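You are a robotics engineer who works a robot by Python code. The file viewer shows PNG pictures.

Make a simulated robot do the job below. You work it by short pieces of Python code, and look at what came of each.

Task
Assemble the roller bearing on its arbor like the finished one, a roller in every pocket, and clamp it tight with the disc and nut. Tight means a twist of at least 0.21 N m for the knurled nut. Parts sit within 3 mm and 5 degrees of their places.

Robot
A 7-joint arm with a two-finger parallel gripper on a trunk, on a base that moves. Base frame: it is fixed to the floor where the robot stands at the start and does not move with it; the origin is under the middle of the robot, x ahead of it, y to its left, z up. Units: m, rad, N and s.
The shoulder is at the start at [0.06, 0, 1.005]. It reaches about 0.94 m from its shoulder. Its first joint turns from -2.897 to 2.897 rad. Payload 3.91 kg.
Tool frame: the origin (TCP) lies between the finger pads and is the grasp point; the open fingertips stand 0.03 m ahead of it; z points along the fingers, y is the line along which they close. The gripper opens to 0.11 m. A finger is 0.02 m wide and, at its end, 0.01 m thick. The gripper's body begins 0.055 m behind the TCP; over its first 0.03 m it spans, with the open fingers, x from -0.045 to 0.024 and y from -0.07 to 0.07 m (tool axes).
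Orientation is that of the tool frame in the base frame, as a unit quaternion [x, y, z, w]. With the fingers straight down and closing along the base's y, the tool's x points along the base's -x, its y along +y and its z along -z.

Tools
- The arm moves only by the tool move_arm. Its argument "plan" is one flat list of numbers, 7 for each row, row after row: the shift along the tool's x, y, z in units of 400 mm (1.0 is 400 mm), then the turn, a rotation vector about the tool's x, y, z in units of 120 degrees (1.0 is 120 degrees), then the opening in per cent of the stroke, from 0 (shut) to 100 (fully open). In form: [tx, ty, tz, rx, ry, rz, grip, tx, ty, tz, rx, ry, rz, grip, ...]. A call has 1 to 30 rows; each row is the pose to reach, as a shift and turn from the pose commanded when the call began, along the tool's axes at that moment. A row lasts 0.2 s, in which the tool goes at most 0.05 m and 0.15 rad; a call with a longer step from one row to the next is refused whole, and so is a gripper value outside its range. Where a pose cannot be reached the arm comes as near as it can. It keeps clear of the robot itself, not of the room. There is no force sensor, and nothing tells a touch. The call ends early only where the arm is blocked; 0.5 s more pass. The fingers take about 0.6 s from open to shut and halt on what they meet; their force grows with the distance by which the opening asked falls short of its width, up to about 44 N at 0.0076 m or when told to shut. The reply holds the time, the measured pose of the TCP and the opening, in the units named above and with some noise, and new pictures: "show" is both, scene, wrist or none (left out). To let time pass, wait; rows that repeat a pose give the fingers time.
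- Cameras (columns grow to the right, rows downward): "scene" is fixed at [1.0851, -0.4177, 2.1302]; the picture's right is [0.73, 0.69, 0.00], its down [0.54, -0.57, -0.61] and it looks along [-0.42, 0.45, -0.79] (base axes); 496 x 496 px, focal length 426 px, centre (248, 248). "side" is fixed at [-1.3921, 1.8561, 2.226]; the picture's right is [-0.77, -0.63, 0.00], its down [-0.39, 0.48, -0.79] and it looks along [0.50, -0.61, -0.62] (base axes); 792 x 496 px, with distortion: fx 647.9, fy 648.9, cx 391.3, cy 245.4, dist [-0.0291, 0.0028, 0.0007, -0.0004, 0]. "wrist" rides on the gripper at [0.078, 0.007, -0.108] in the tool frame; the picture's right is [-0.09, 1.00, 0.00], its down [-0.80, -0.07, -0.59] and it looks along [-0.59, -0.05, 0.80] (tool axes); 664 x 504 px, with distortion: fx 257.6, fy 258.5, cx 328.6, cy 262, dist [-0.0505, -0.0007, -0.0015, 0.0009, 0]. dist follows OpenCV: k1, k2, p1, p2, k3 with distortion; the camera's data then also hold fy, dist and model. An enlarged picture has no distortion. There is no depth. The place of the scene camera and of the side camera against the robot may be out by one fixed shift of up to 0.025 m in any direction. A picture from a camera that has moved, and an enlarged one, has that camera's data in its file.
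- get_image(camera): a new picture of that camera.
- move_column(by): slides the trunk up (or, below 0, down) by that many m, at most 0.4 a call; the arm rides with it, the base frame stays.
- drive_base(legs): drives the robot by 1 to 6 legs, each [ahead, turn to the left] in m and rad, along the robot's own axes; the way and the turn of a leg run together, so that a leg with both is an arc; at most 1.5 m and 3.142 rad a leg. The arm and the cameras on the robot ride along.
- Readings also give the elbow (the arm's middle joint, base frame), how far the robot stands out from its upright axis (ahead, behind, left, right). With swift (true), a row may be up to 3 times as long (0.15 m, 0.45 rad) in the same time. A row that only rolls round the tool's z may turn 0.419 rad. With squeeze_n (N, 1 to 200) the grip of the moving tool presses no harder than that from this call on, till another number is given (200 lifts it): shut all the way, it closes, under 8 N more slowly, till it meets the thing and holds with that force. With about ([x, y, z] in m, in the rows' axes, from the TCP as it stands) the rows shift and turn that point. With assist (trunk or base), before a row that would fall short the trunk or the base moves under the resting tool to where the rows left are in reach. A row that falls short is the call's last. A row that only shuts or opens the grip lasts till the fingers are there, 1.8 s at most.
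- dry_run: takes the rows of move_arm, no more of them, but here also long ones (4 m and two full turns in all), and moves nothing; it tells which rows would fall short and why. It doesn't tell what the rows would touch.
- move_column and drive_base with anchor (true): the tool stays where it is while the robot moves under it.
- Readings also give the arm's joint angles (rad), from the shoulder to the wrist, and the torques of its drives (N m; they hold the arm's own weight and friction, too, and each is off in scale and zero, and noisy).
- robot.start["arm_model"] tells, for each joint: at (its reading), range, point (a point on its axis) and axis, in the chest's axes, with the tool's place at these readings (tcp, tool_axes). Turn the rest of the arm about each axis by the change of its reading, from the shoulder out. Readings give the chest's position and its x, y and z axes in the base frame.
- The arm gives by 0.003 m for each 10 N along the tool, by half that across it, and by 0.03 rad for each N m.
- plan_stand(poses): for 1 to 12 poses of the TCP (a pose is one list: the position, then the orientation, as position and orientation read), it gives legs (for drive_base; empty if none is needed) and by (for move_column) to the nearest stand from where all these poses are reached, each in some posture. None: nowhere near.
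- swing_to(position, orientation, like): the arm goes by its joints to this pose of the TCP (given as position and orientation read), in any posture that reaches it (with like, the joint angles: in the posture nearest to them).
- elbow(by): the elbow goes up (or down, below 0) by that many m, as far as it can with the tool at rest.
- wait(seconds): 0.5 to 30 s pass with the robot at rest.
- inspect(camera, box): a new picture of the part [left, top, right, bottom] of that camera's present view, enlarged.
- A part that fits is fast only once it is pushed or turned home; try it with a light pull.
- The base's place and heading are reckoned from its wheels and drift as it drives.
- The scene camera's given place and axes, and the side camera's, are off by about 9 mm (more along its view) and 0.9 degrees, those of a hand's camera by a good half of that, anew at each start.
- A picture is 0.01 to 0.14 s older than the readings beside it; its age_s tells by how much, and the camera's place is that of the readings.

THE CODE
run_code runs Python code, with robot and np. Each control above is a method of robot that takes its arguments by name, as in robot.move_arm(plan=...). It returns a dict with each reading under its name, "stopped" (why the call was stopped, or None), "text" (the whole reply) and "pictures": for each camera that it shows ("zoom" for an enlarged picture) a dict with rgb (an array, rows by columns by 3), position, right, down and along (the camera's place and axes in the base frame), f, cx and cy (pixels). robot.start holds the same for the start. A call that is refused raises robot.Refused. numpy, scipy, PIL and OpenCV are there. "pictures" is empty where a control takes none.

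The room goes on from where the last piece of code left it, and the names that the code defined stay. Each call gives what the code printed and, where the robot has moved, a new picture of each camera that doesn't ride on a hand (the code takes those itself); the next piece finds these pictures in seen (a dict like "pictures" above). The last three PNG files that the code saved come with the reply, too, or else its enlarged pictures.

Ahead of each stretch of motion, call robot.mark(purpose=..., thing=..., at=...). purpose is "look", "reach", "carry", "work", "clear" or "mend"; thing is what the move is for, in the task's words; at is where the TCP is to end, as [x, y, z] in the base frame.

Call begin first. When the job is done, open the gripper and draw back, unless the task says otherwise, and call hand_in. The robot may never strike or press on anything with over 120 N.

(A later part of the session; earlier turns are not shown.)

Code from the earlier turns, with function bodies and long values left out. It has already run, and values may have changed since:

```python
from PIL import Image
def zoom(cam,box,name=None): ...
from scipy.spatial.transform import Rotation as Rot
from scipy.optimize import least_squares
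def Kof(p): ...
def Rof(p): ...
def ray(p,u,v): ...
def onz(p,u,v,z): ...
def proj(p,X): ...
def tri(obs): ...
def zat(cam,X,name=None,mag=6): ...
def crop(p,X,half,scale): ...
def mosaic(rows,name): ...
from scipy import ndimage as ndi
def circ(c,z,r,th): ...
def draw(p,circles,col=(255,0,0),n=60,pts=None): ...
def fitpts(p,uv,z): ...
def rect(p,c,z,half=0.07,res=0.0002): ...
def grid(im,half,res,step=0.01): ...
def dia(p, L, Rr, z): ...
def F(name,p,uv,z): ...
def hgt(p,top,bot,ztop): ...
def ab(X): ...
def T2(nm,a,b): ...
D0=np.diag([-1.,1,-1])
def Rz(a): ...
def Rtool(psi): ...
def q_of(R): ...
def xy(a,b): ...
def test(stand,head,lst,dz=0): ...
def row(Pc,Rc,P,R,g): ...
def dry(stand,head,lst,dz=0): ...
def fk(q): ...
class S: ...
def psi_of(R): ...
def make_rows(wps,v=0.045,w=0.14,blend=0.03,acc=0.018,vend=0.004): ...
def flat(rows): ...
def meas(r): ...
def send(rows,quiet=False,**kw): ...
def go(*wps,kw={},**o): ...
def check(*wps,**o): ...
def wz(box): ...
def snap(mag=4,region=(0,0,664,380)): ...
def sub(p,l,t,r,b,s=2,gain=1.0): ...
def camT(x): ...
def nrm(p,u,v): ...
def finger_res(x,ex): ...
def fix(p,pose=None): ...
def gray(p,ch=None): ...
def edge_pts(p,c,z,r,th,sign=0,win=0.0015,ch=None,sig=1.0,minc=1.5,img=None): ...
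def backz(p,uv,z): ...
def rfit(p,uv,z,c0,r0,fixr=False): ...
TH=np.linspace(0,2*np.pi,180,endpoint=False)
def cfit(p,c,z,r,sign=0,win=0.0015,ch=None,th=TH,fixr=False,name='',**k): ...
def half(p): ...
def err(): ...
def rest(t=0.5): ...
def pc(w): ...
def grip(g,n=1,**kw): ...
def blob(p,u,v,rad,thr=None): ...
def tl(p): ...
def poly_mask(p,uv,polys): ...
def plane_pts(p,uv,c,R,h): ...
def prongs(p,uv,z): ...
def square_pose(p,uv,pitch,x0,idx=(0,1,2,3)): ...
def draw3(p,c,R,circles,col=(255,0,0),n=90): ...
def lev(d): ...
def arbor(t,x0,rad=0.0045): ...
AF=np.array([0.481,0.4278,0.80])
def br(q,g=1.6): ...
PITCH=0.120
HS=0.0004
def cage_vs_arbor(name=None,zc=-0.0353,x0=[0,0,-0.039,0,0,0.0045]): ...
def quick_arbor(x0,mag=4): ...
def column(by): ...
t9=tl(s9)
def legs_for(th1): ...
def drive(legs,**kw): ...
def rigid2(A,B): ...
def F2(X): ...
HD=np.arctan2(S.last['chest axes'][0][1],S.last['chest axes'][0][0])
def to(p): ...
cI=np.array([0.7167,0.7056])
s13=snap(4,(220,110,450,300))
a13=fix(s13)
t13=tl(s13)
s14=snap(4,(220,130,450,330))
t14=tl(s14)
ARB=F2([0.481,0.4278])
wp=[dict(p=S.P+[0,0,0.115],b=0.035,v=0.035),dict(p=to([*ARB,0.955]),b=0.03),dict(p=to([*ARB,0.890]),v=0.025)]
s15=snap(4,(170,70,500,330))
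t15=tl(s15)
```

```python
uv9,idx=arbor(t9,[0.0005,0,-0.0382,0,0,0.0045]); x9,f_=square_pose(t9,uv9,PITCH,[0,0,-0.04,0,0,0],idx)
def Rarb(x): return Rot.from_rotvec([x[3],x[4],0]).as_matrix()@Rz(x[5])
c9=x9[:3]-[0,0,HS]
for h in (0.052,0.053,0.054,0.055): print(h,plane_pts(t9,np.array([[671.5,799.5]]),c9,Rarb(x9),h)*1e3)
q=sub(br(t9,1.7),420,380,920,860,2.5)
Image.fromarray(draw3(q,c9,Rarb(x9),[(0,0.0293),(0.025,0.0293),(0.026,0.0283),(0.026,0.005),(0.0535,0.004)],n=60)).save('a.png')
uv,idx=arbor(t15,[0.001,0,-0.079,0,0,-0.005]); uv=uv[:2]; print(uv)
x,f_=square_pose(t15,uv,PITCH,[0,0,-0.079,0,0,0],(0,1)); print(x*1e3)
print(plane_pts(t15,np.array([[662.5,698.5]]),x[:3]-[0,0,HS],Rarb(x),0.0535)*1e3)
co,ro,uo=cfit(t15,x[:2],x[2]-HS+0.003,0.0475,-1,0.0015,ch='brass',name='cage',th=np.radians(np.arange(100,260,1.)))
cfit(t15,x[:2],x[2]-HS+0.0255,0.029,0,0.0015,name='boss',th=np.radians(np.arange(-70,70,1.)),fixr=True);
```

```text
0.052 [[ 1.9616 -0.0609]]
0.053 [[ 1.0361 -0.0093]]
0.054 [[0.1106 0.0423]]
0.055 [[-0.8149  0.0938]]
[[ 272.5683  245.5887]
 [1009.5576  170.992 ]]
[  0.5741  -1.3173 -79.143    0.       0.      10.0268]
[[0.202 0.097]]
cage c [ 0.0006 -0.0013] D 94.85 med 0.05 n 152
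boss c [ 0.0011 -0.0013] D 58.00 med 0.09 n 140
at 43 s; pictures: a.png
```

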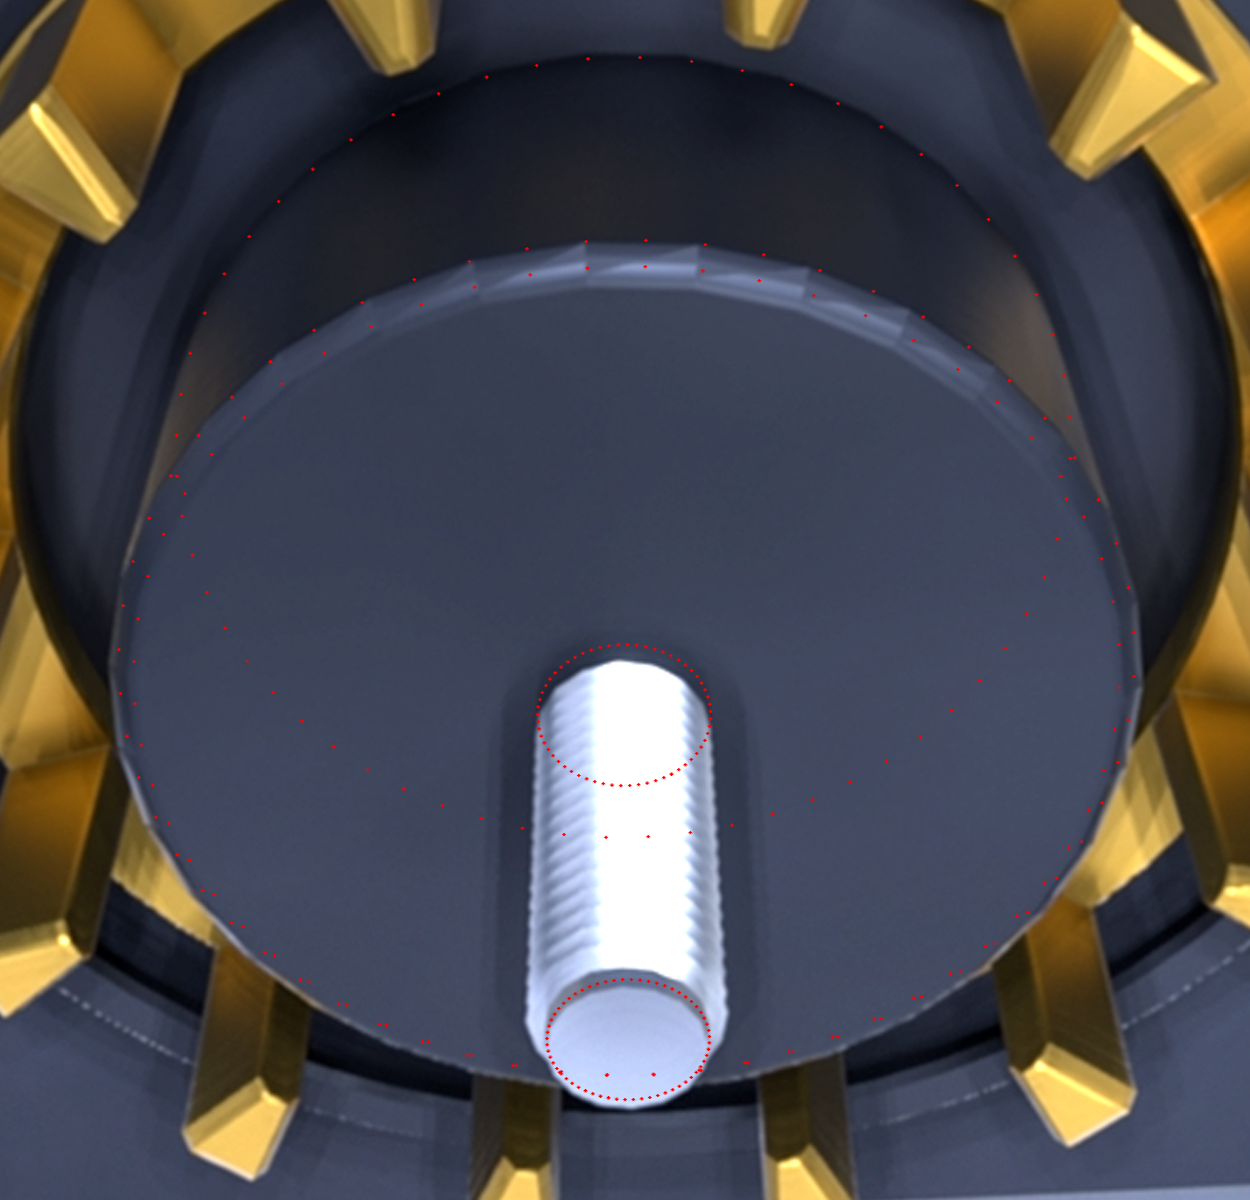

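```python
Pa=S.P.copy(); d=lev([0.0013,-0.001,0])
send([(Pa+d*k+[0,0,-z],S.R,S.g) for k,z in ((0.8,0.002),(1,0.005),(1,0.008),(1,0.011),(1,0.0135))])
s16=snap(4,(170,70,500,330)); t16=tl(s16)
Image.fromarray(br(s16,1.4)['rgb']).save('a.png')
uv,idx=arbor(t16,[0.0,0,-0.066,0,0,0.01]); x,f_=square_pose(t16,uv[:2],PITCH,[0,0,-0.07,0,0,0],(0,1)); print(x*1e3)
cfit(t16,[0,0],-0.0232,0.0355,-1,0.002,name='tool race')
co,ro,uo=cfit(t16,x[:2],x[2]-HS+0.003,0.0475,-1,0.0015,ch='brass',name='cage',th=np.radians(np.arange(100,260,1.)))
```

```text
t=44.6 n 5 cmd [0.4538 0.4265 0.8745] err mm [ 0.1 -0.9  3.2] rot mrad [ 4.3 -1.4 -2. ] w 0.0709 q [0.735, 0.253, -0.098, 2.344, 0.054, 0.548, -0.873] tq [0.28, -8.4, -0.72, -7.69, -0.05, 0.45, 0.09] chest [0.0988, 0.5813, 1.0033] 
[  0.1875  -0.3024 -66.8464   0.       0.       9.6521]
tool race c [-0.0002 -0.0001] D 72.12 med 0.18 n 180
cage c [ 0.0003 -0.0003] D 94.95 med 0.05 n 148
at 45 s; pictures: scene, side, a.png
```

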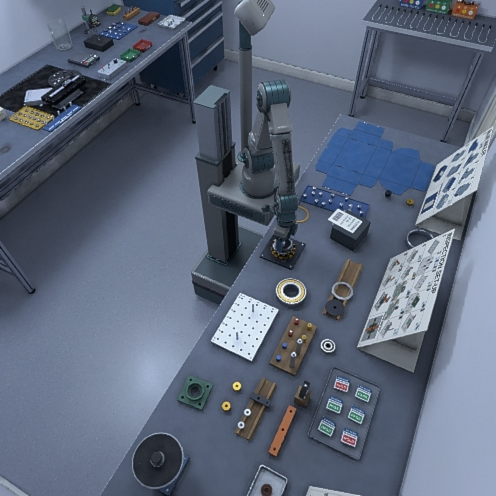

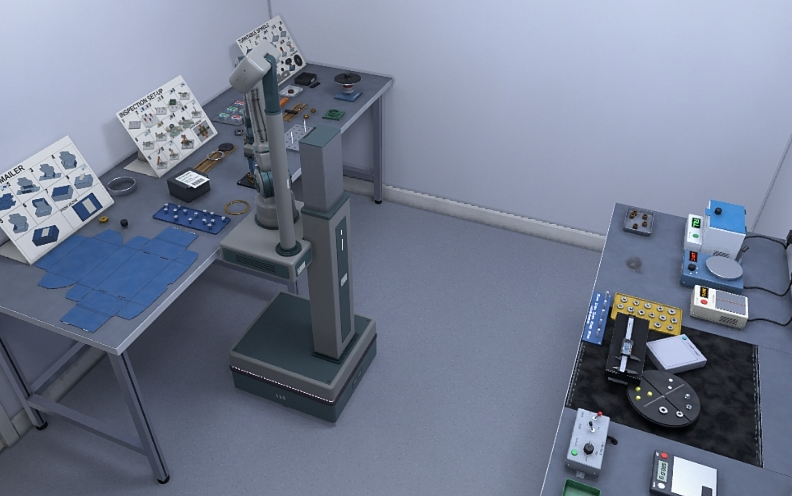

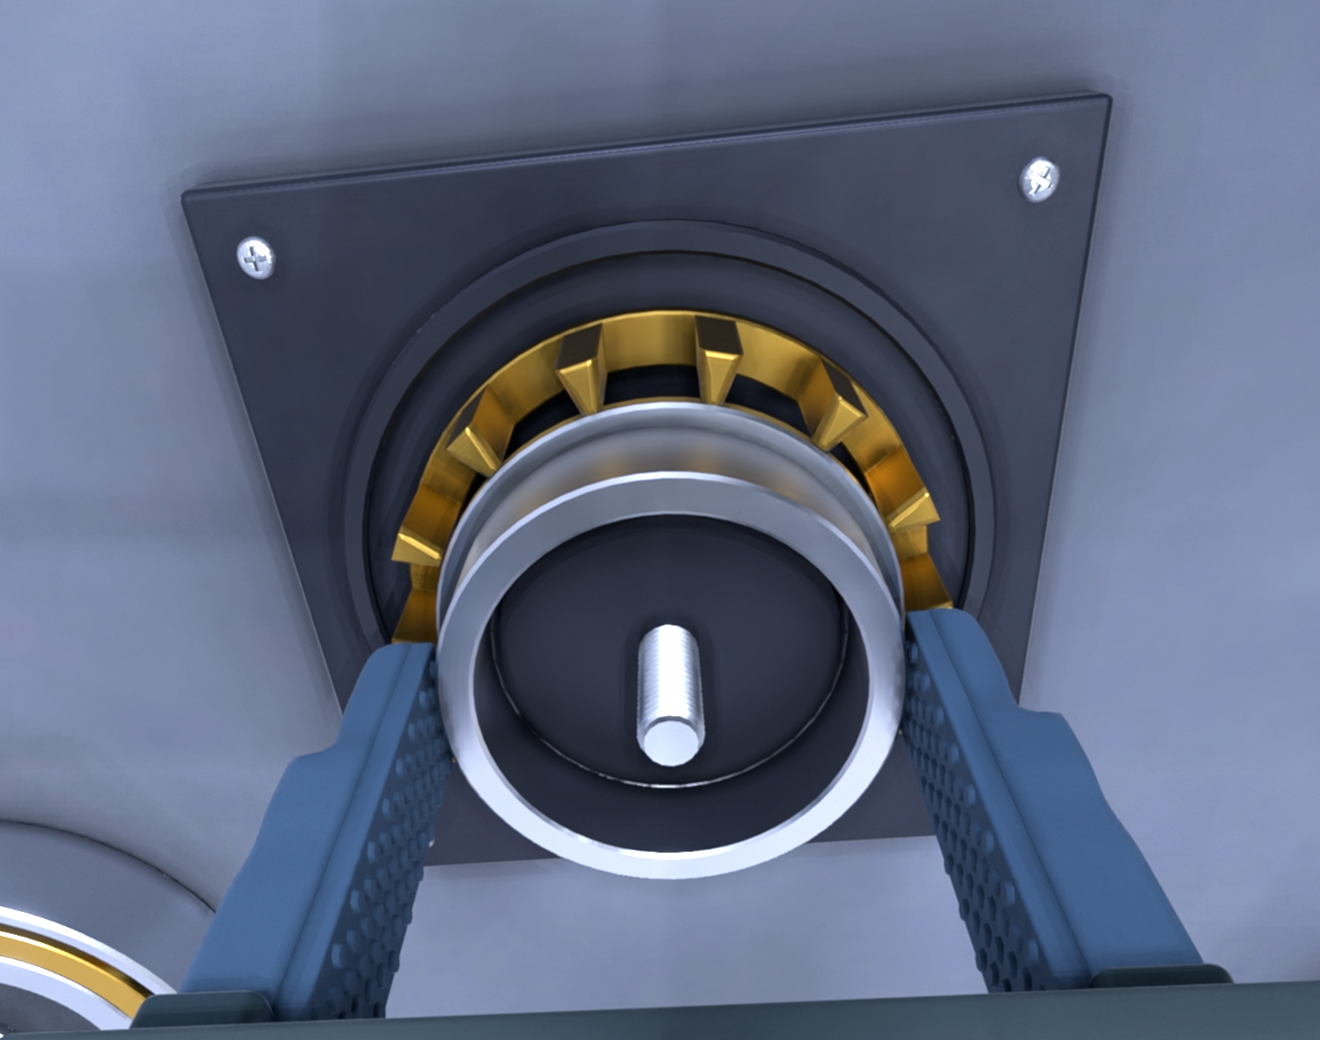

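```python
def ringfit(t,circles,x0,win=0.0008,th=TH,it=2,prior=0.05,**k):
    """5-dof fit of coaxial circles [(h,r,sign,angles)] ; x=(cx,cy,z,rx,ry)"""
    x=np.array(x0,float); G=ndi.gaussian_filter(gray(t,k.get('ch')),1.0)
    for _ in range(it):
        R=Rot.from_rotvec([x[3],x[4],0]).as_matrix(); v=dict(t); v['position']=R.T@(t['position']-x[:3]); v['right'],v['down'],v['along']=Rof(t)@R
        E=[(h,r,edge_pts(v,[0,0],h,r,a if a is not None else th,s,win,img=G)) for h,r,s,a in circles]
        def f(x):
            R=Rot.from_rotvec([x[3],x[4],0]).as_matrix()
            return np.r_[np.concatenate([(np.linalg.norm(plane_pts(t,uv,x[:3],R,h),axis=1)-r)*1e3 for h,r,uv in E if len(uv)]),x[3:5]/prior*0.1]
        s_=least_squares(f,x,loss='cauchy',f_scale=0.1,x_scale=[1e-3]*3+[1e-2]*2); x=s_.x; win=min(win,0.0006)
    return x,np.median(np.abs(s_.fun))
near=np.radians(np.arange(110,250,2.)); far=np.radians(np.arange(-80,80,2.))
for t in (t14,t15,t16):
    x,e_=ringfit(t,[(0,0.0355,-1,far),(-0.0003,0.030,1,near)],[0,0,-0.023,0,0],win=0.001); print(x*1e3,e_)
za=wz([283,150,394,234]); zb_=half(zat('scene',AF+[0,0,0.02]))
mosaic([[br(za,1.3)['rgb'][:500],br(crop(zb_,AF+[0,0,0.02],83.4,3),1.5)['rgb'][:500]]],'a.png')
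d_=np.abs(t15['rgb'].astype(int)-t16['rgb'].astype(int)); Image.fromarray(np.dstack([gray(t15),gray(t16),gray(t16)]).clip(0,170).__mul__(1.5).astype(np.uint8)[380:900,400:940]).resize((1080,1040)).save('b.png')
```

```text
[ -0.1928  -0.0294 -23.0825  -5.0958  -0.857 ] 0.006463812805097488
[ -0.1649  -0.0368 -23.0432  -3.822    1.8577] 0.00390657606467483
[ -0.2596  -0.041  -23.0387  -2.6151 -21.6496] 0.0037363898183657984
at 45 s; pictures: a.png, b.png
```

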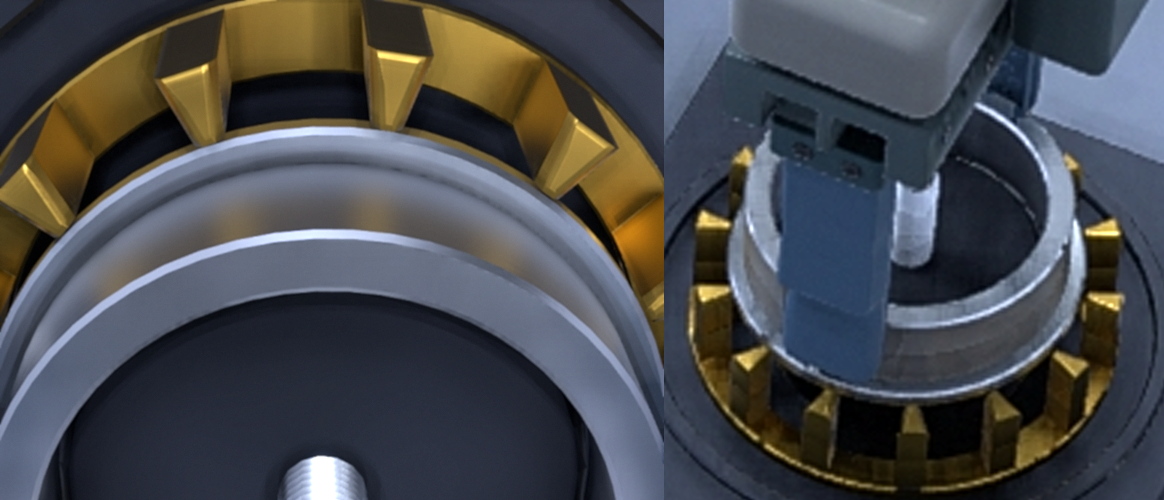

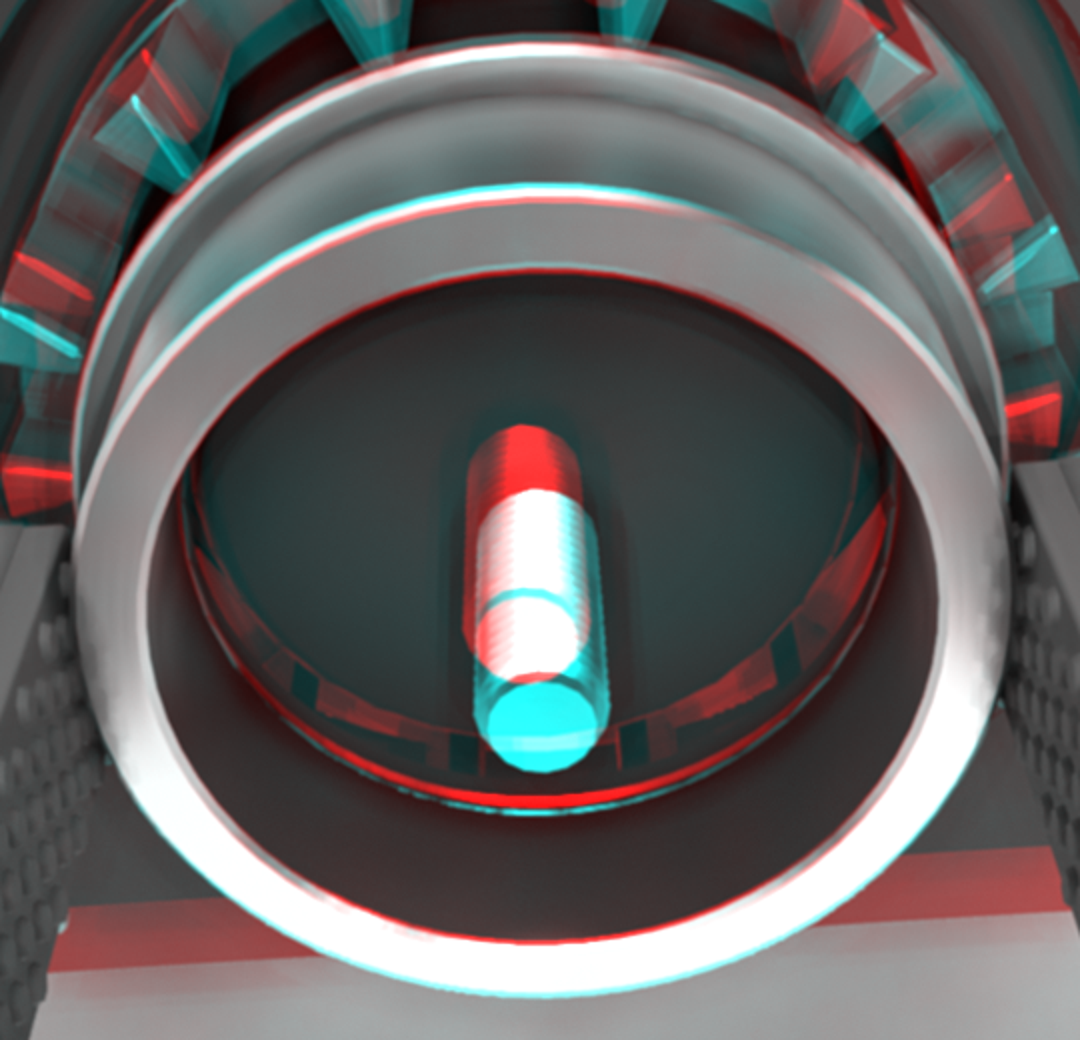

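```python
def ring_state(zg):
    s=snap(4,(190,90,480,320)); t=tl(s)
    uv,idx=arbor(t,[0.0,0,zg,0,0,0.01]); x,f_=square_pose(t,uv[:2],PITCH,[0,0,zg,0,0,0],(0,1)); print('arbor',x*1e3)
    co,ro,uo=cfit(t,x[:2],x[2]-HS+0.003,0.0475,-1,0.0015,ch='brass',name='cage',th=np.radians(np.arange(100,260,1.)))
    Image.fromarray(br(s,1.4)['rgb']).save('a.png'); return s,t,x
Pa=S.P.copy()
send([(Pa+[0,0,-z],S.R,S.g) for z in (0.002,0.004,0.006)])
s17,t17,x=ring_state(-0.060)
print(ringfit(t17,[(0,0.0355,-1,far),(-0.0003,0.030,1,near)],[0,0,-0.023,0,-0.02],win=0.001)[0]*1e3)
```

```text
t=45.6 n 3 cmd [0.4538 0.4265 0.8685] err mm [ 0.1 -0.4  1.2] rot mrad [ 4.5 -3.4 -2. ] w 0.0707 q [0.74, 0.269, -0.094, 2.351, 0.063, 0.524, -0.883] tq [2.16, -7.8, -1.17, -6.49, -0.2, 0.62, -0.01] chest [0.0989, 0.5814, 1.0033] 
arbor [  0.0774  -0.0629 -60.1212   0.      -0.       8.986 ]
cage c [ 0.0001 -0.0001] D 94.92 med 0.05 n 148
[ -0.2408  -0.0458 -23.1049  -2.1502 -29.2575]
at 46 s; pictures: scene, side, a.png
```

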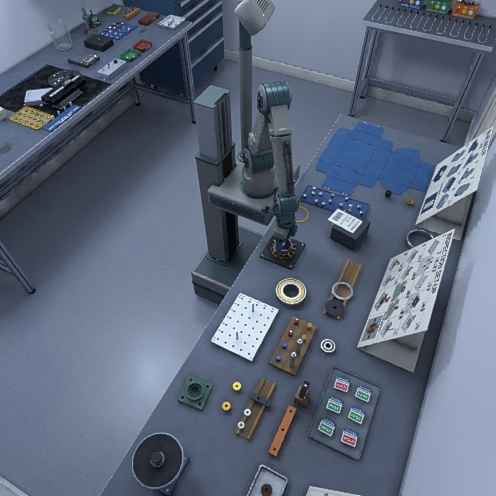

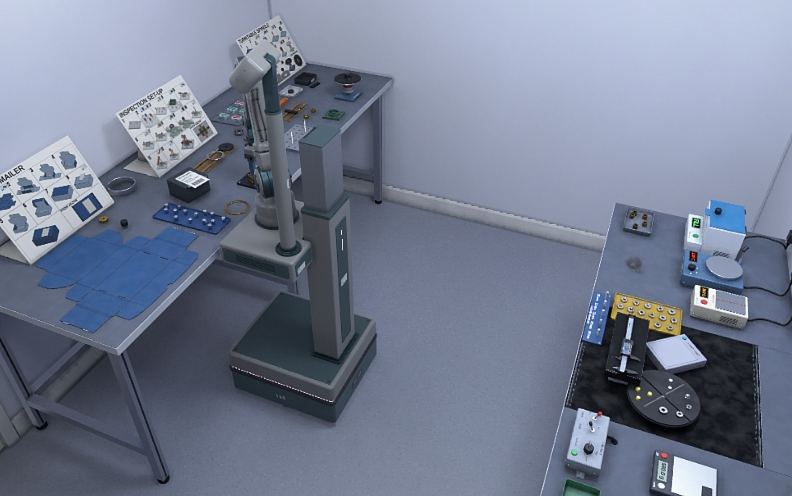

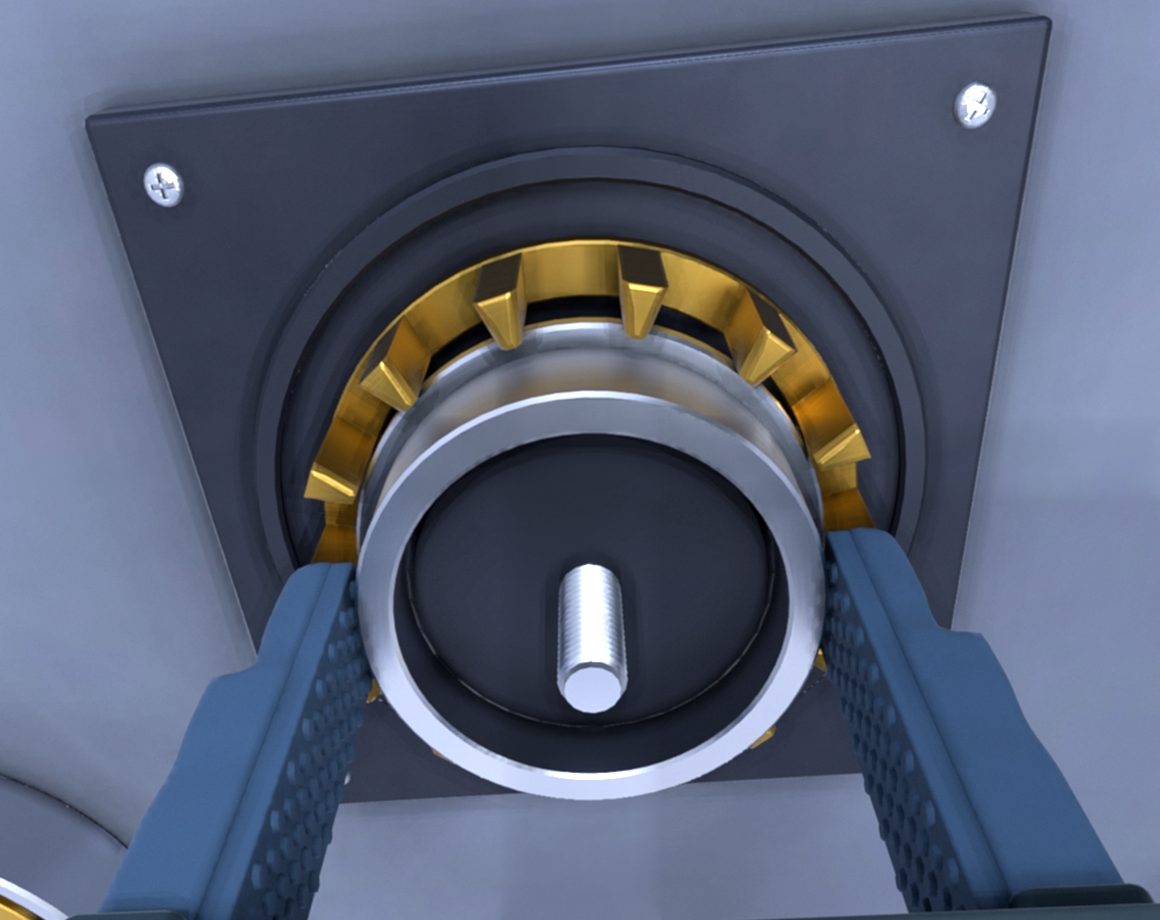

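```python
Pa=S.P.copy()
send([(Pa+[0,0,-z],S.R,S.g) for z in (0.0025,0.005)])
robot.mark(purpose='clear',thing='inner ring',at=[float(S.P[0]),float(S.P[1]),0.95])
grip(pc(0.084))
s18,t18,x=ring_state(-0.055)
xr,e_=ringfit(t18,[(0,0.0355,-1,far),(-0.0003,0.030,1,near)],[0,0,x[2]-HS+0.023,0,0],win=0.0015); print(xr*1e3,e_,'top above plate',(xr[2]-x[2]+HS)*1e3)
```

```text
t=46.2 n 2 cmd [0.4538 0.4265 0.8635] err mm [ 0.4 -3.   3.1] rot mrad [ 6.2 -1.1 -2. ] w 0.0706 q [0.742, 0.281, -0.093, 2.351, 0.066, 0.513, -0.885] tq [2.3, -8.17, -1.32, -5.99, -0.28, 0.4, 0.03] chest [0.0989, 0.5814, 1.0033] 
t=46.8 n 1 cmd [0.4538 0.4265 0.8635] err mm [-0.9 -1.3  2.2] rot mrad [-0.6  4.  -2. ] w 0.0838 q [0.731, 0.284, -0.098, 2.353, 0.052, 0.511, -0.871] tq [0.07, -8.09, -0.67, -7.05, -0.01, 0.21, 0.12] chest [0.0986, 0.5813, 1.0033] 
arbor [  1.3637   0.0131 -55.1857   0.       0.       9.636 ]
cage c [ 0.0017 -0.0001] D 95.04 med 0.05 n 146
[  1.2471   0.0708 -32.1386   0.0617  -6.0122] 0.05504637854840226 top above plate 23.44717201819479
at 47 s; pictures: scene, side, a.png
```

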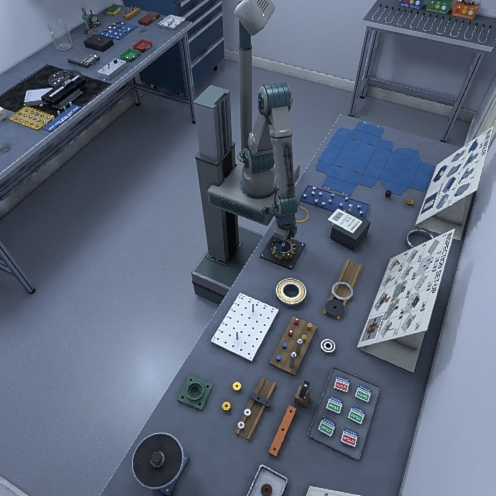

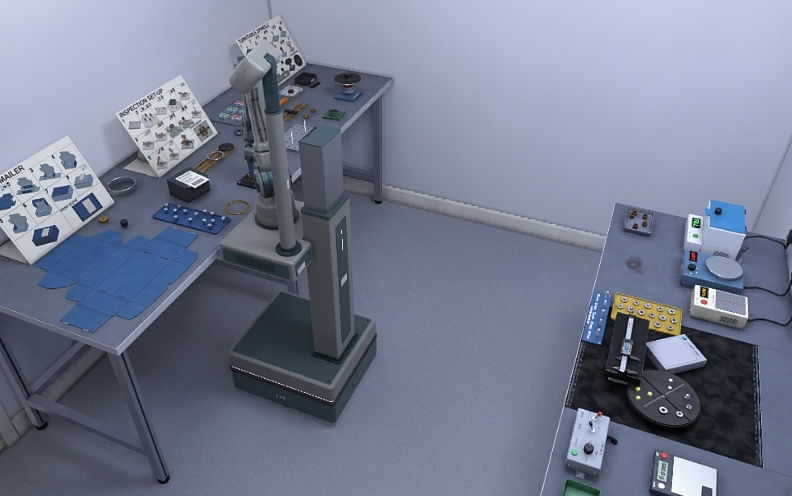

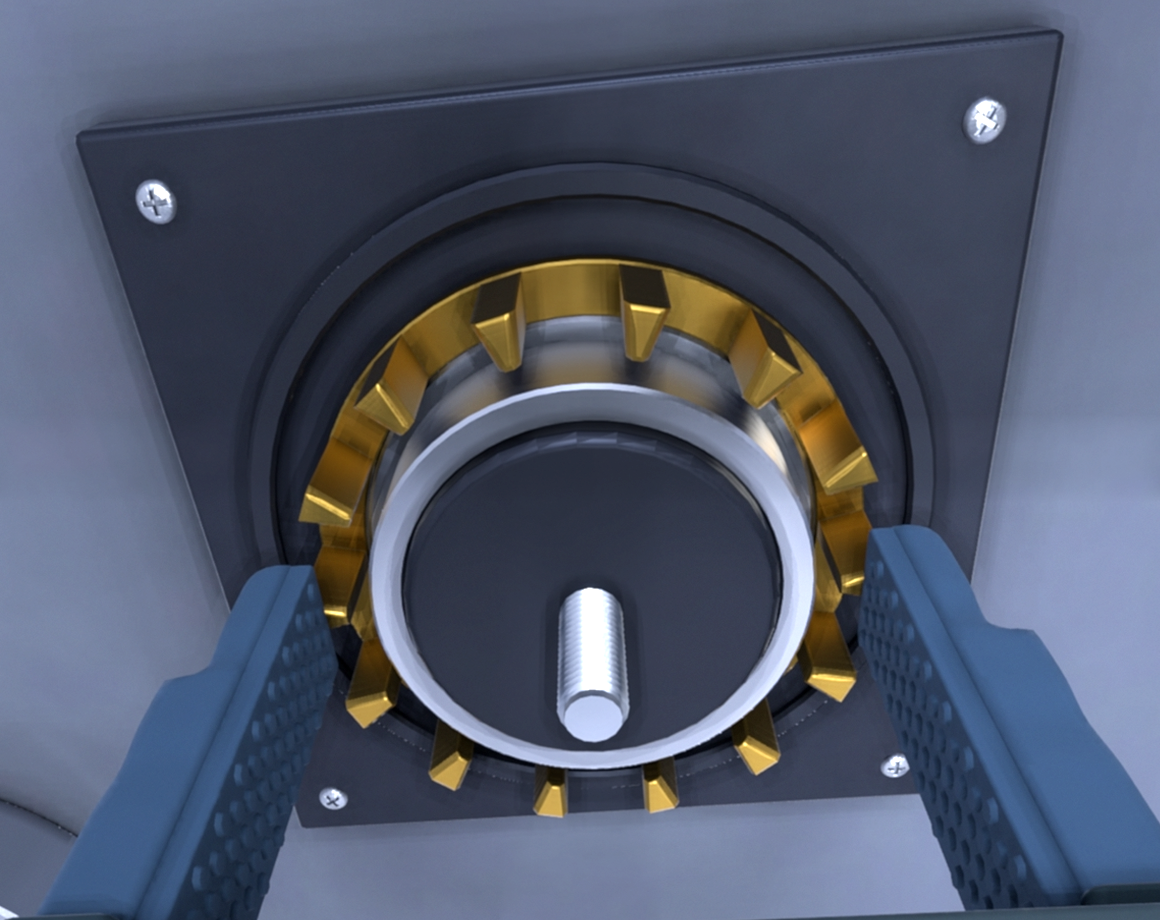

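```python
Pm_,Rm_=meas(S.last); ARB=(Pm_+Rm_@D0@x[:3])[:2]; print('arbor',ARB)
cO=F2([0.861,0.8355]); fw=np.array([np.cos(HD),np.sin(HD)]); lf=np.array([-np.sin(HD),np.cos(HD)])
S.eb=np.array([0.0,-0.002,0.002])
hv=cO-0.032*fw
robot.mark(purpose='reach',thing='outer ring',at=[float(cO[0]-0.02*fw[0]),float(cO[1]-0.02*fw[1]),0.837])
wp=[dict(p=S.P+[0,0,0.085],b=0.035,v=0.035,g=90),dict(p=to([*(hv-0.06*fw),0.945]),b=0.06,g=100),dict(p=to([*hv,0.885]),v=0.03)]
check(*wp); go(*wp)
s19=snap(4,(130,130,530,350)); t19=tl(s19); a19=fix(s19)
Image.fromarray(br(s19,1.4)['rgb']).save('a.png')
```

```text
arbor [0.454  0.4256]
17 every row is in reach
t=50.7 n 17 cmd [0.798  0.8283 0.883 ] err mm [ 3.3 -3.4  1.1] rot mrad [ 3.7  2.6 -4.3] w 0.1081 q [0.016, 1.014, 0.134, 0.911, -0.119, 1.225, 0.101] tq [1.0, -18.24, 0.87, -10.68, 0.09, 0.06, 0.07] chest [0.0986, 0.5814, 1.0034]
at 51 s; pictures: scene, side, a.png
```

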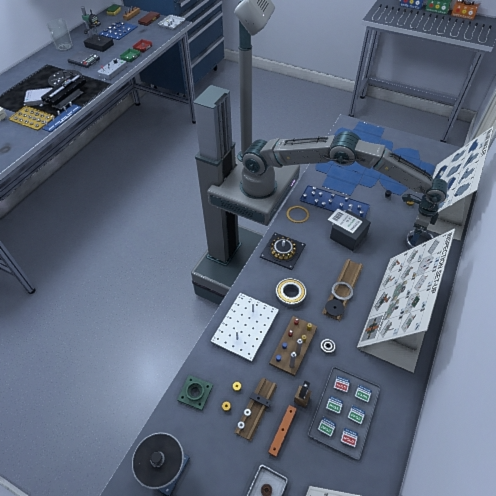

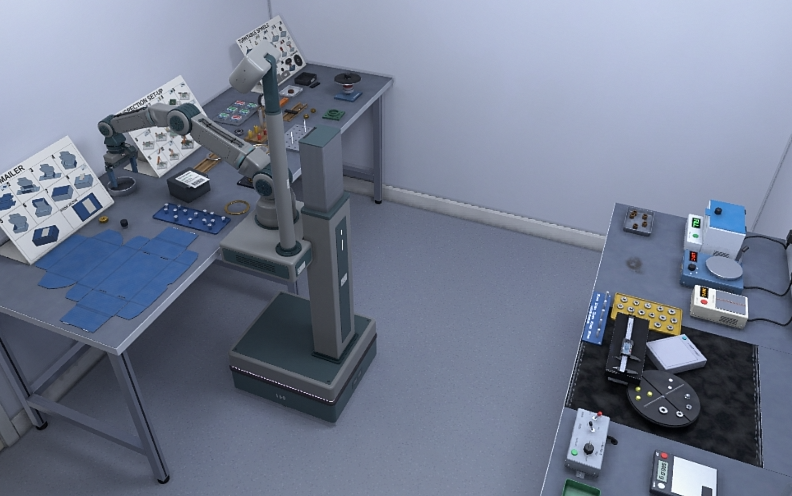

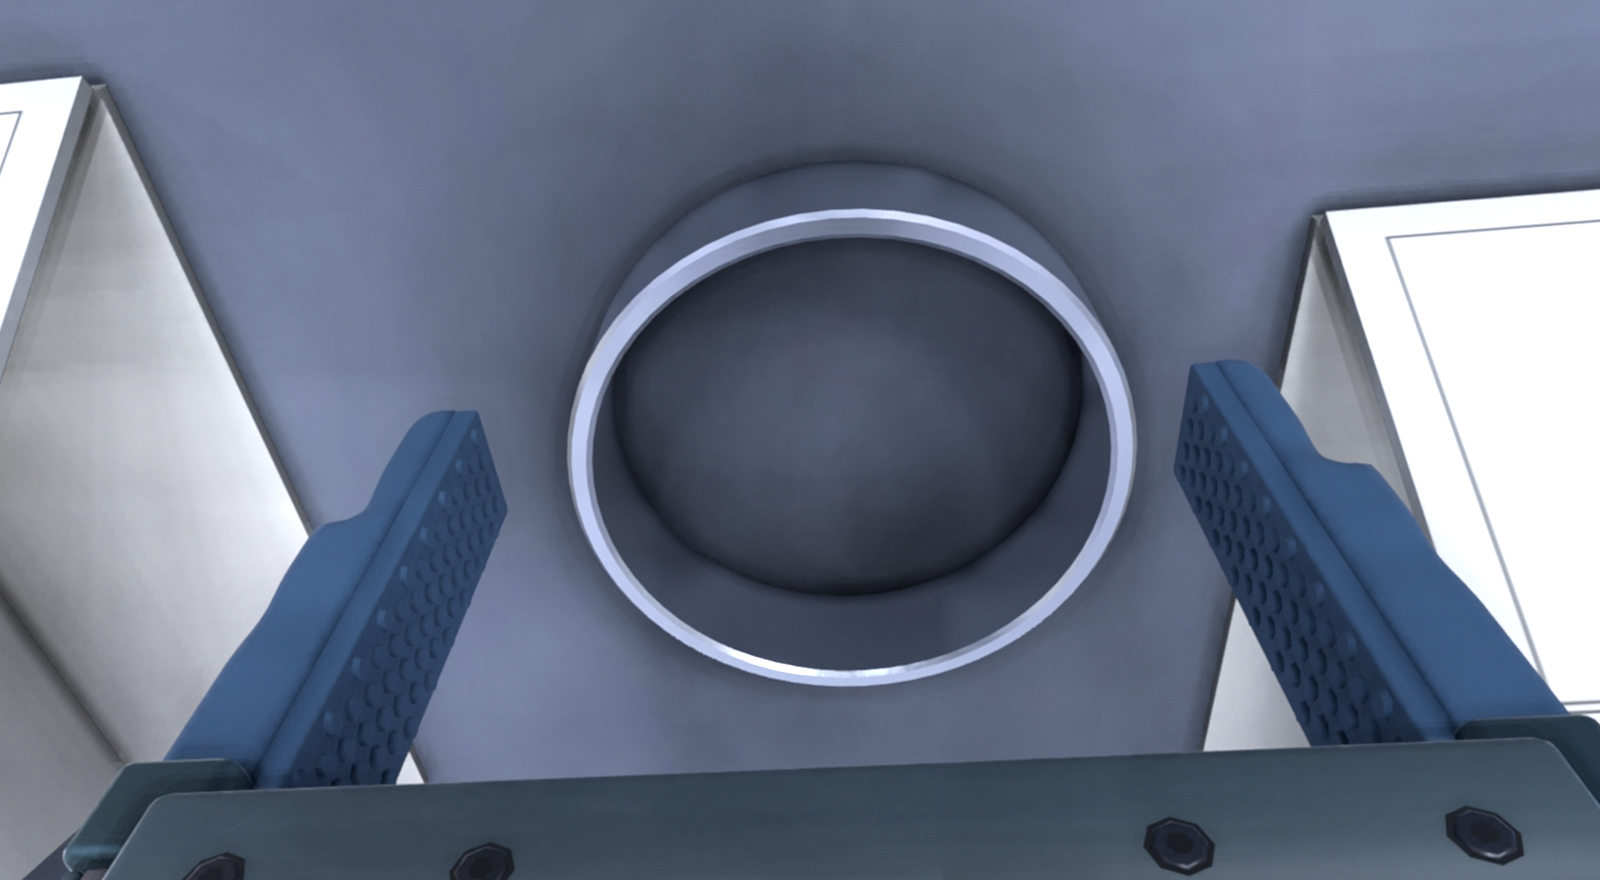

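```python
c0=fitpts(a19,[(567,455),(860,209),(1137,440),(850,686)],0.8255)[0]
for z in (0.825,0.826,0.827):
    cO,rO,_=cfit(a19,c0,z,0.0545,-1,0.0015,name='top OD %.3f'%z)
    cfit(a19,cO,z-0.001,0.050,1,0.0012,name='  ID')
cfit(a19,cO,0.8005,0.0545,0,0.0015,name='bottom OD',th=near,minc=0.5)
cfit(a19,cO,0.8005,0.050,0,0.0015,name='bottom ID',th=far,minc=0.5)
for nm,uv in [('mailer',(1315,215)),('mailer2',(1207,740)),('insp',(104,85))]:
    X=backz(a19,np.array([uv],float),0.80)[0]; print(nm,Rz(-HD)[:2,:2]@(X[:2]-cO))
Image.fromarray(grid(rect(br(a19,1.4),cO,0.8255,0.06,0.0001),0.06,0.0001,0.005)).save('a.png')
```

```text
top OD 0.825 c [0.8279 0.8356] D 110.52 med 0.06 n 180
  ID c [0.8282 0.8359] D 101.91 med 0.11 n 180
top OD 0.826 c [0.8273 0.8354] D 109.86 med 0.06 n 180
  ID c [0.8276 0.8357] D 101.30 med 0.11 n 180
top OD 0.827 c [0.8266 0.8353] D 109.21 med 0.06 n 180
  ID c [0.8269 0.8355] D 100.70 med 0.10 n 180
bottom OD c [0.8278 0.8357] D 110.05 med 0.06 n 68
bottom ID c [0.8266 0.8353] D 101.00 med 0.05 n 80
mailer [-0.0366  0.091 ]
mailer2 [0.1097 0.0926]
insp [-0.0782 -0.1279]
at 51 s; pictures: a.png
```

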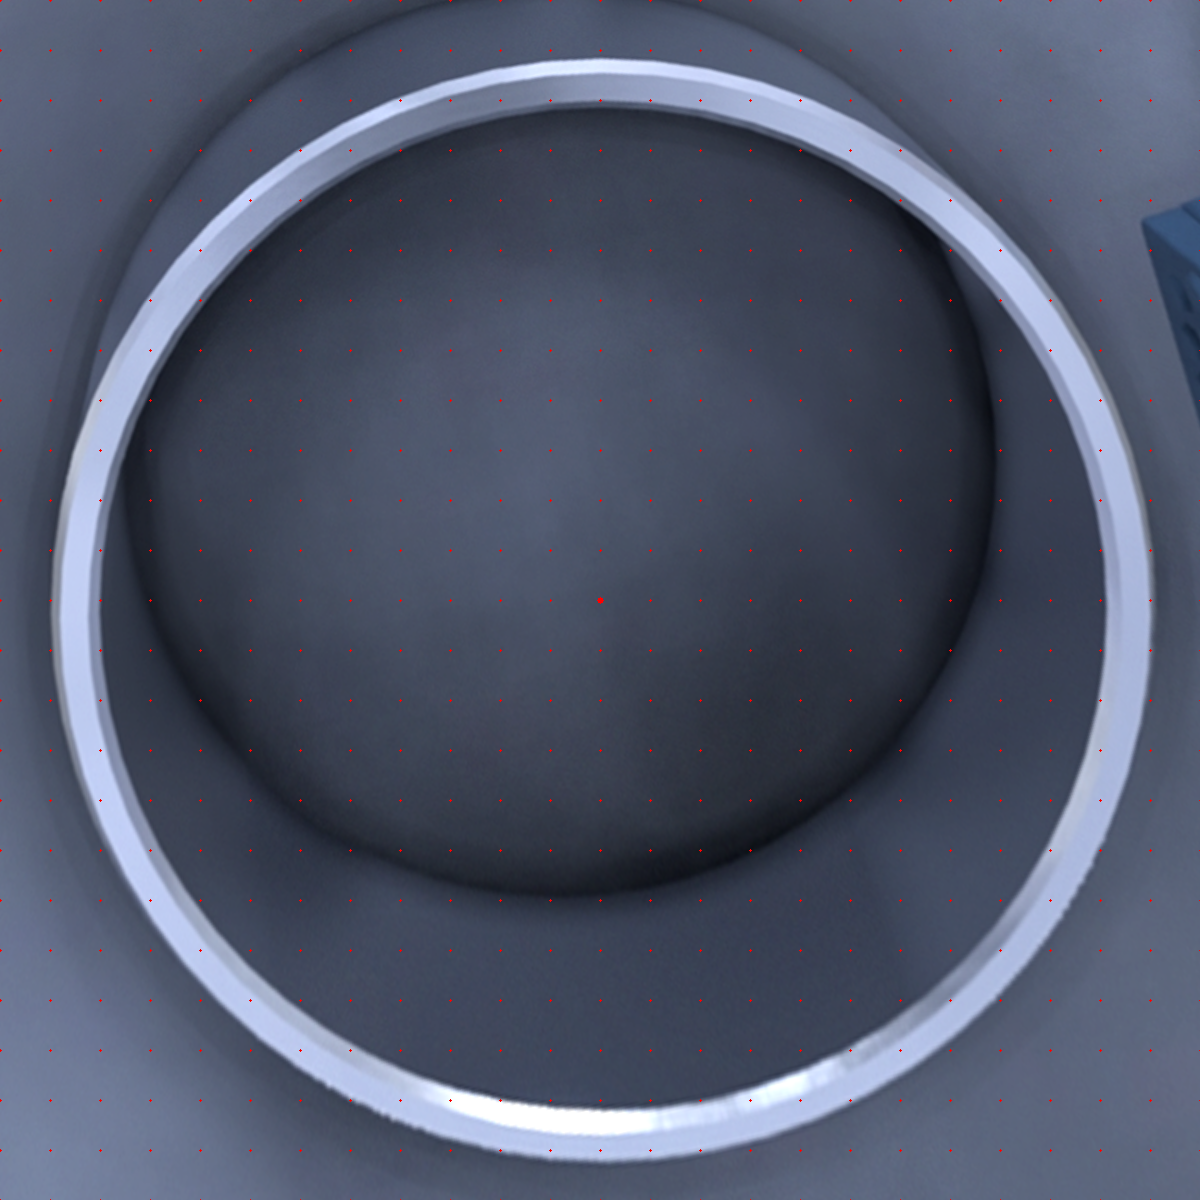

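```python
cO=np.array([0.8274,0.8355]); S.eb=np.array([0.0012,-0.0025,0.0017])
go(dict(p=to([*(cO-0.033*fw),0.8365]),v=0.025,b=0.008),dict(p=to([*(cO-0.0245*fw),0.8365]),v=0.008))
s20=snap(4,(200,160,480,350)); t20=tl(s20)
Image.fromarray(br(s20,1.4)['rgb']).save('a.png')
xo,e_=ringfit(t20,[(-0.0005,0.055,-1,near),(-0.001,0.0503,1,near)],[0.0245,0,-0.0105,0,0],win=0.003,prior=0.005); print(xo*1e3,e_)
```

```text
t=51.8 n 4 cmd [0.8028 0.8309 0.8348] err mm [-0.2 -2.6  3.4] rot mrad [ 4.   0.6 -4.3] w 0.1078 q [0.009, 1.079, 0.129, 0.916, -0.12, 1.154, 0.106] tq [0.17, -18.2, 0.72, -10.54, 0.13, 0.19, 0.09] chest [0.0988, 0.5815, 1.0034] 
[ 23.9156  -0.3853  -7.7285   3.9007 -55.0609] 0.10297813385337987
at 52 s; pictures: scene, side, a.png
```

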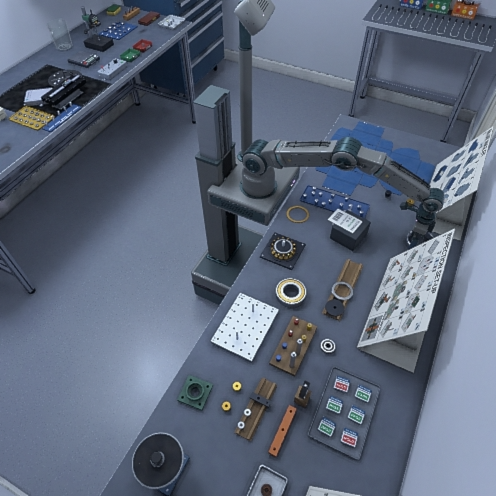

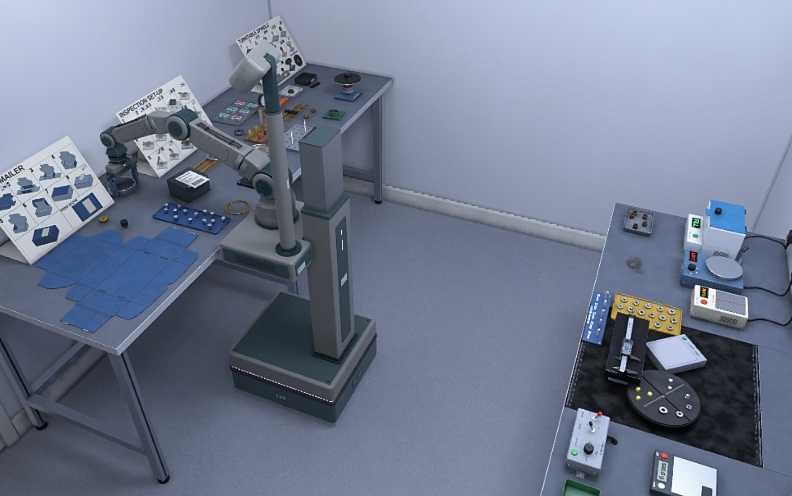

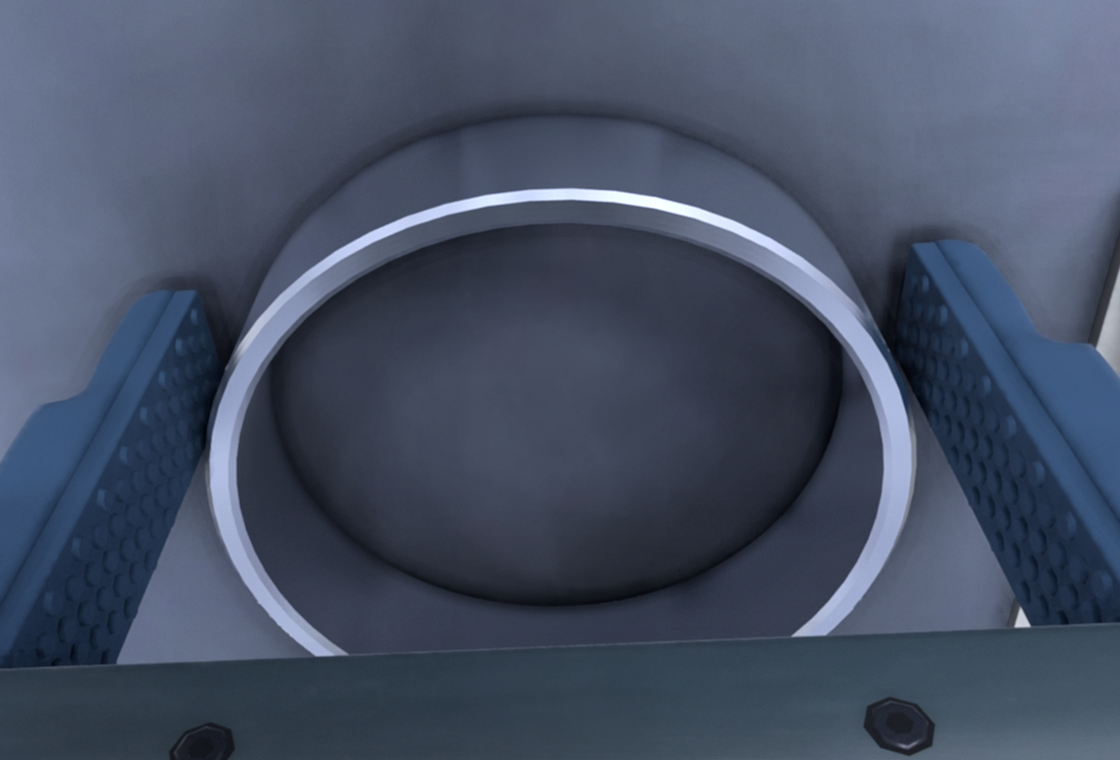

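```python
wide=np.radians(np.r_[np.arange(60,100,1.5),np.arange(100,260,3.),np.arange(260,300,1.5)])
nearb=np.radians(np.arange(135,225,2.)); farb=np.radians(np.arange(-70,70,2.))
def ofit(t,x0,win=0.0015):
    return ringfit(t,[(-0.0006,0.055,-1,wide),(-0.025,0.0503,0,farb)],x0,win=win,it=3)
xo,e_=ofit(t20,[0.026,0,-0.012,0,0],0.002); print(xo*1e3,e_)
grip(0,squeeze_n=200)
s21=snap(4,(200,160,480,350)); t21=tl(s21); xo,e_=ofit(t21,xo); print(xo*1e3,e_)
Image.fromarray(br(s21,1.4)['rgb']).save('a.png')
assert S.last['width']>0.100 and xo[0]<0.031
robot.mark(purpose='carry',thing='outer ring',at=[float(ARB[0]-0.026*fw[0]),float(ARB[1]-0.026*fw[1]),0.848])
go(dict(p=S.P+[0,0,0.010],v=0.008))
s22=snap(4,(200,160,480,350)); t22=tl(s22); xo,e_=ofit(t22,xo); print(xo*1e3,e_)
rest(1.5); print(S.last['width'])
s23=snap(4,(200,160,480,350)); t23=tl(s23); xo,e_=ofit(t23,xo); print(xo*1e3,e_)
Image.fromarray(br(s23,1.4)['rgb']).save('b.png')
```

```text
[ 24.1039  -0.4932 -11.7282  -2.0984  18.4839] 0.07045836400705607
t=52.9 n 1 cmd [0.8028 0.8309 0.8348] err mm [-0.7 -2.7  3.5] rot mrad [-0.6  4.  -4. ] w 0.0 q [0.007, 1.079, 0.127, 0.913, -0.122, 1.161, 0.108] tq [0.84, -18.24, 0.43, -11.52, -0.05, -0.37, 0.1] chest [0.0985, 0.5814, 1.0034] 
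[ 30.4763   2.6022 -15.3649 -83.7652  22.5112] 0.08200986005936148
Traceback (most recent call last):
  File "code59", line 10, in <module>
    assert S.last['width']>0.100 and xo[0]<0.031
           ^^^^^^^^^^^^^^^^^^^^^^^^^^^^^^^^^^^^^
AssertionError
at 53 s; pictures: scene, side, a.png
```

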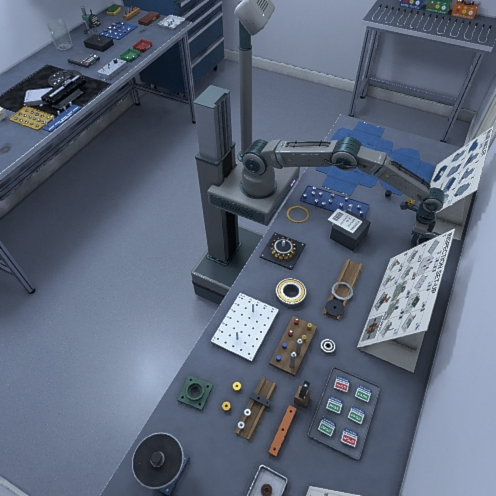

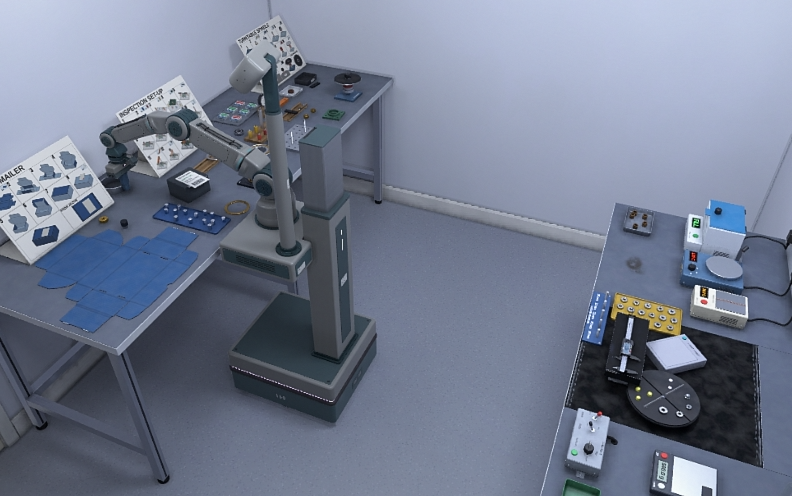

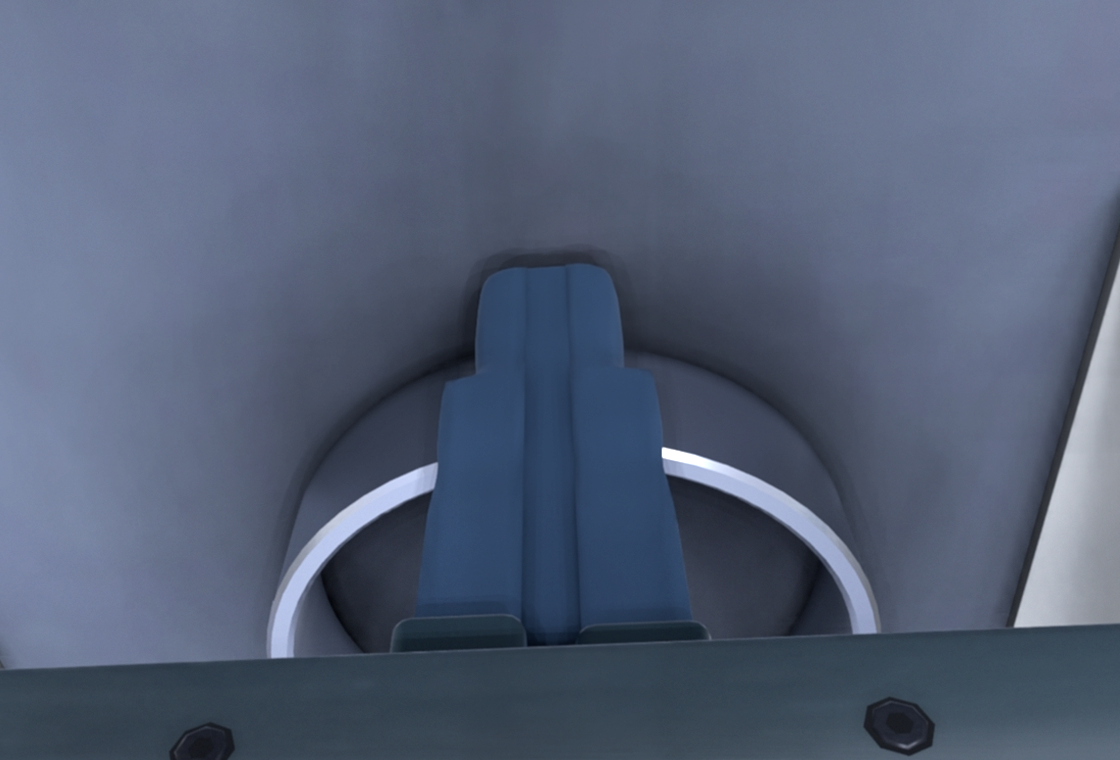

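```python
a21=fix(s21); c0=fitpts(a21,[(266,645),(320,530),(435,462),(665,448),(790,500),(878,625)],0.8255)[0]
cO,rO,_=cfit(a21,c0,0.8255,0.055,-1,0.002,th=np.radians(np.r_[np.arange(100,165,1.),np.arange(225,290,1.)]),fixr=True,name='OD')
print(Rz(-HD)[:2,:2]@(cO-meas(S.last)[0][:2]))
pin=cO-0.0523*fw
robot.mark(purpose='mend',thing='outer ring',at=[float(pin[0]),float(pin[1]),0.843])
wp=[dict(p=S.P+np.r_[-0.004*fw,0.032],v=0.025,b=0.012),dict(p=to([*pin,0.875]),psi=HD-np.pi/2,g=pc(0.024))]
check(*wp,dict(p=to([*pin,0.843]))); go(*wp)
s24=snap(4,(240,110,580,330)); t24=tl(s24); a24=fix(s24)
Image.fromarray(br(s24,1.4)['rgb']).save('a.png')
```

```text
OD c [0.8648 0.8465] D 110.00 med 0.02 n 102
[ 0.0653 -0.0007]
16 every row is in reach
t=56.6 n 15 cmd [0.8135 0.8338 0.8733] err mm [ 1.6 -2.6  3.1] rot mrad [-0.4  2.8 -5.8] w 0.0237 q [-0.106, 1.091, -0.169, 0.78, 0.157, 1.283, 1.559] tq [0.81, -18.43, -1.06, -10.97, 0.1, 0.05, -0.01] chest [0.0987, 0.5815, 1.0034]
at 57 s; pictures: scene, side, a.png
```

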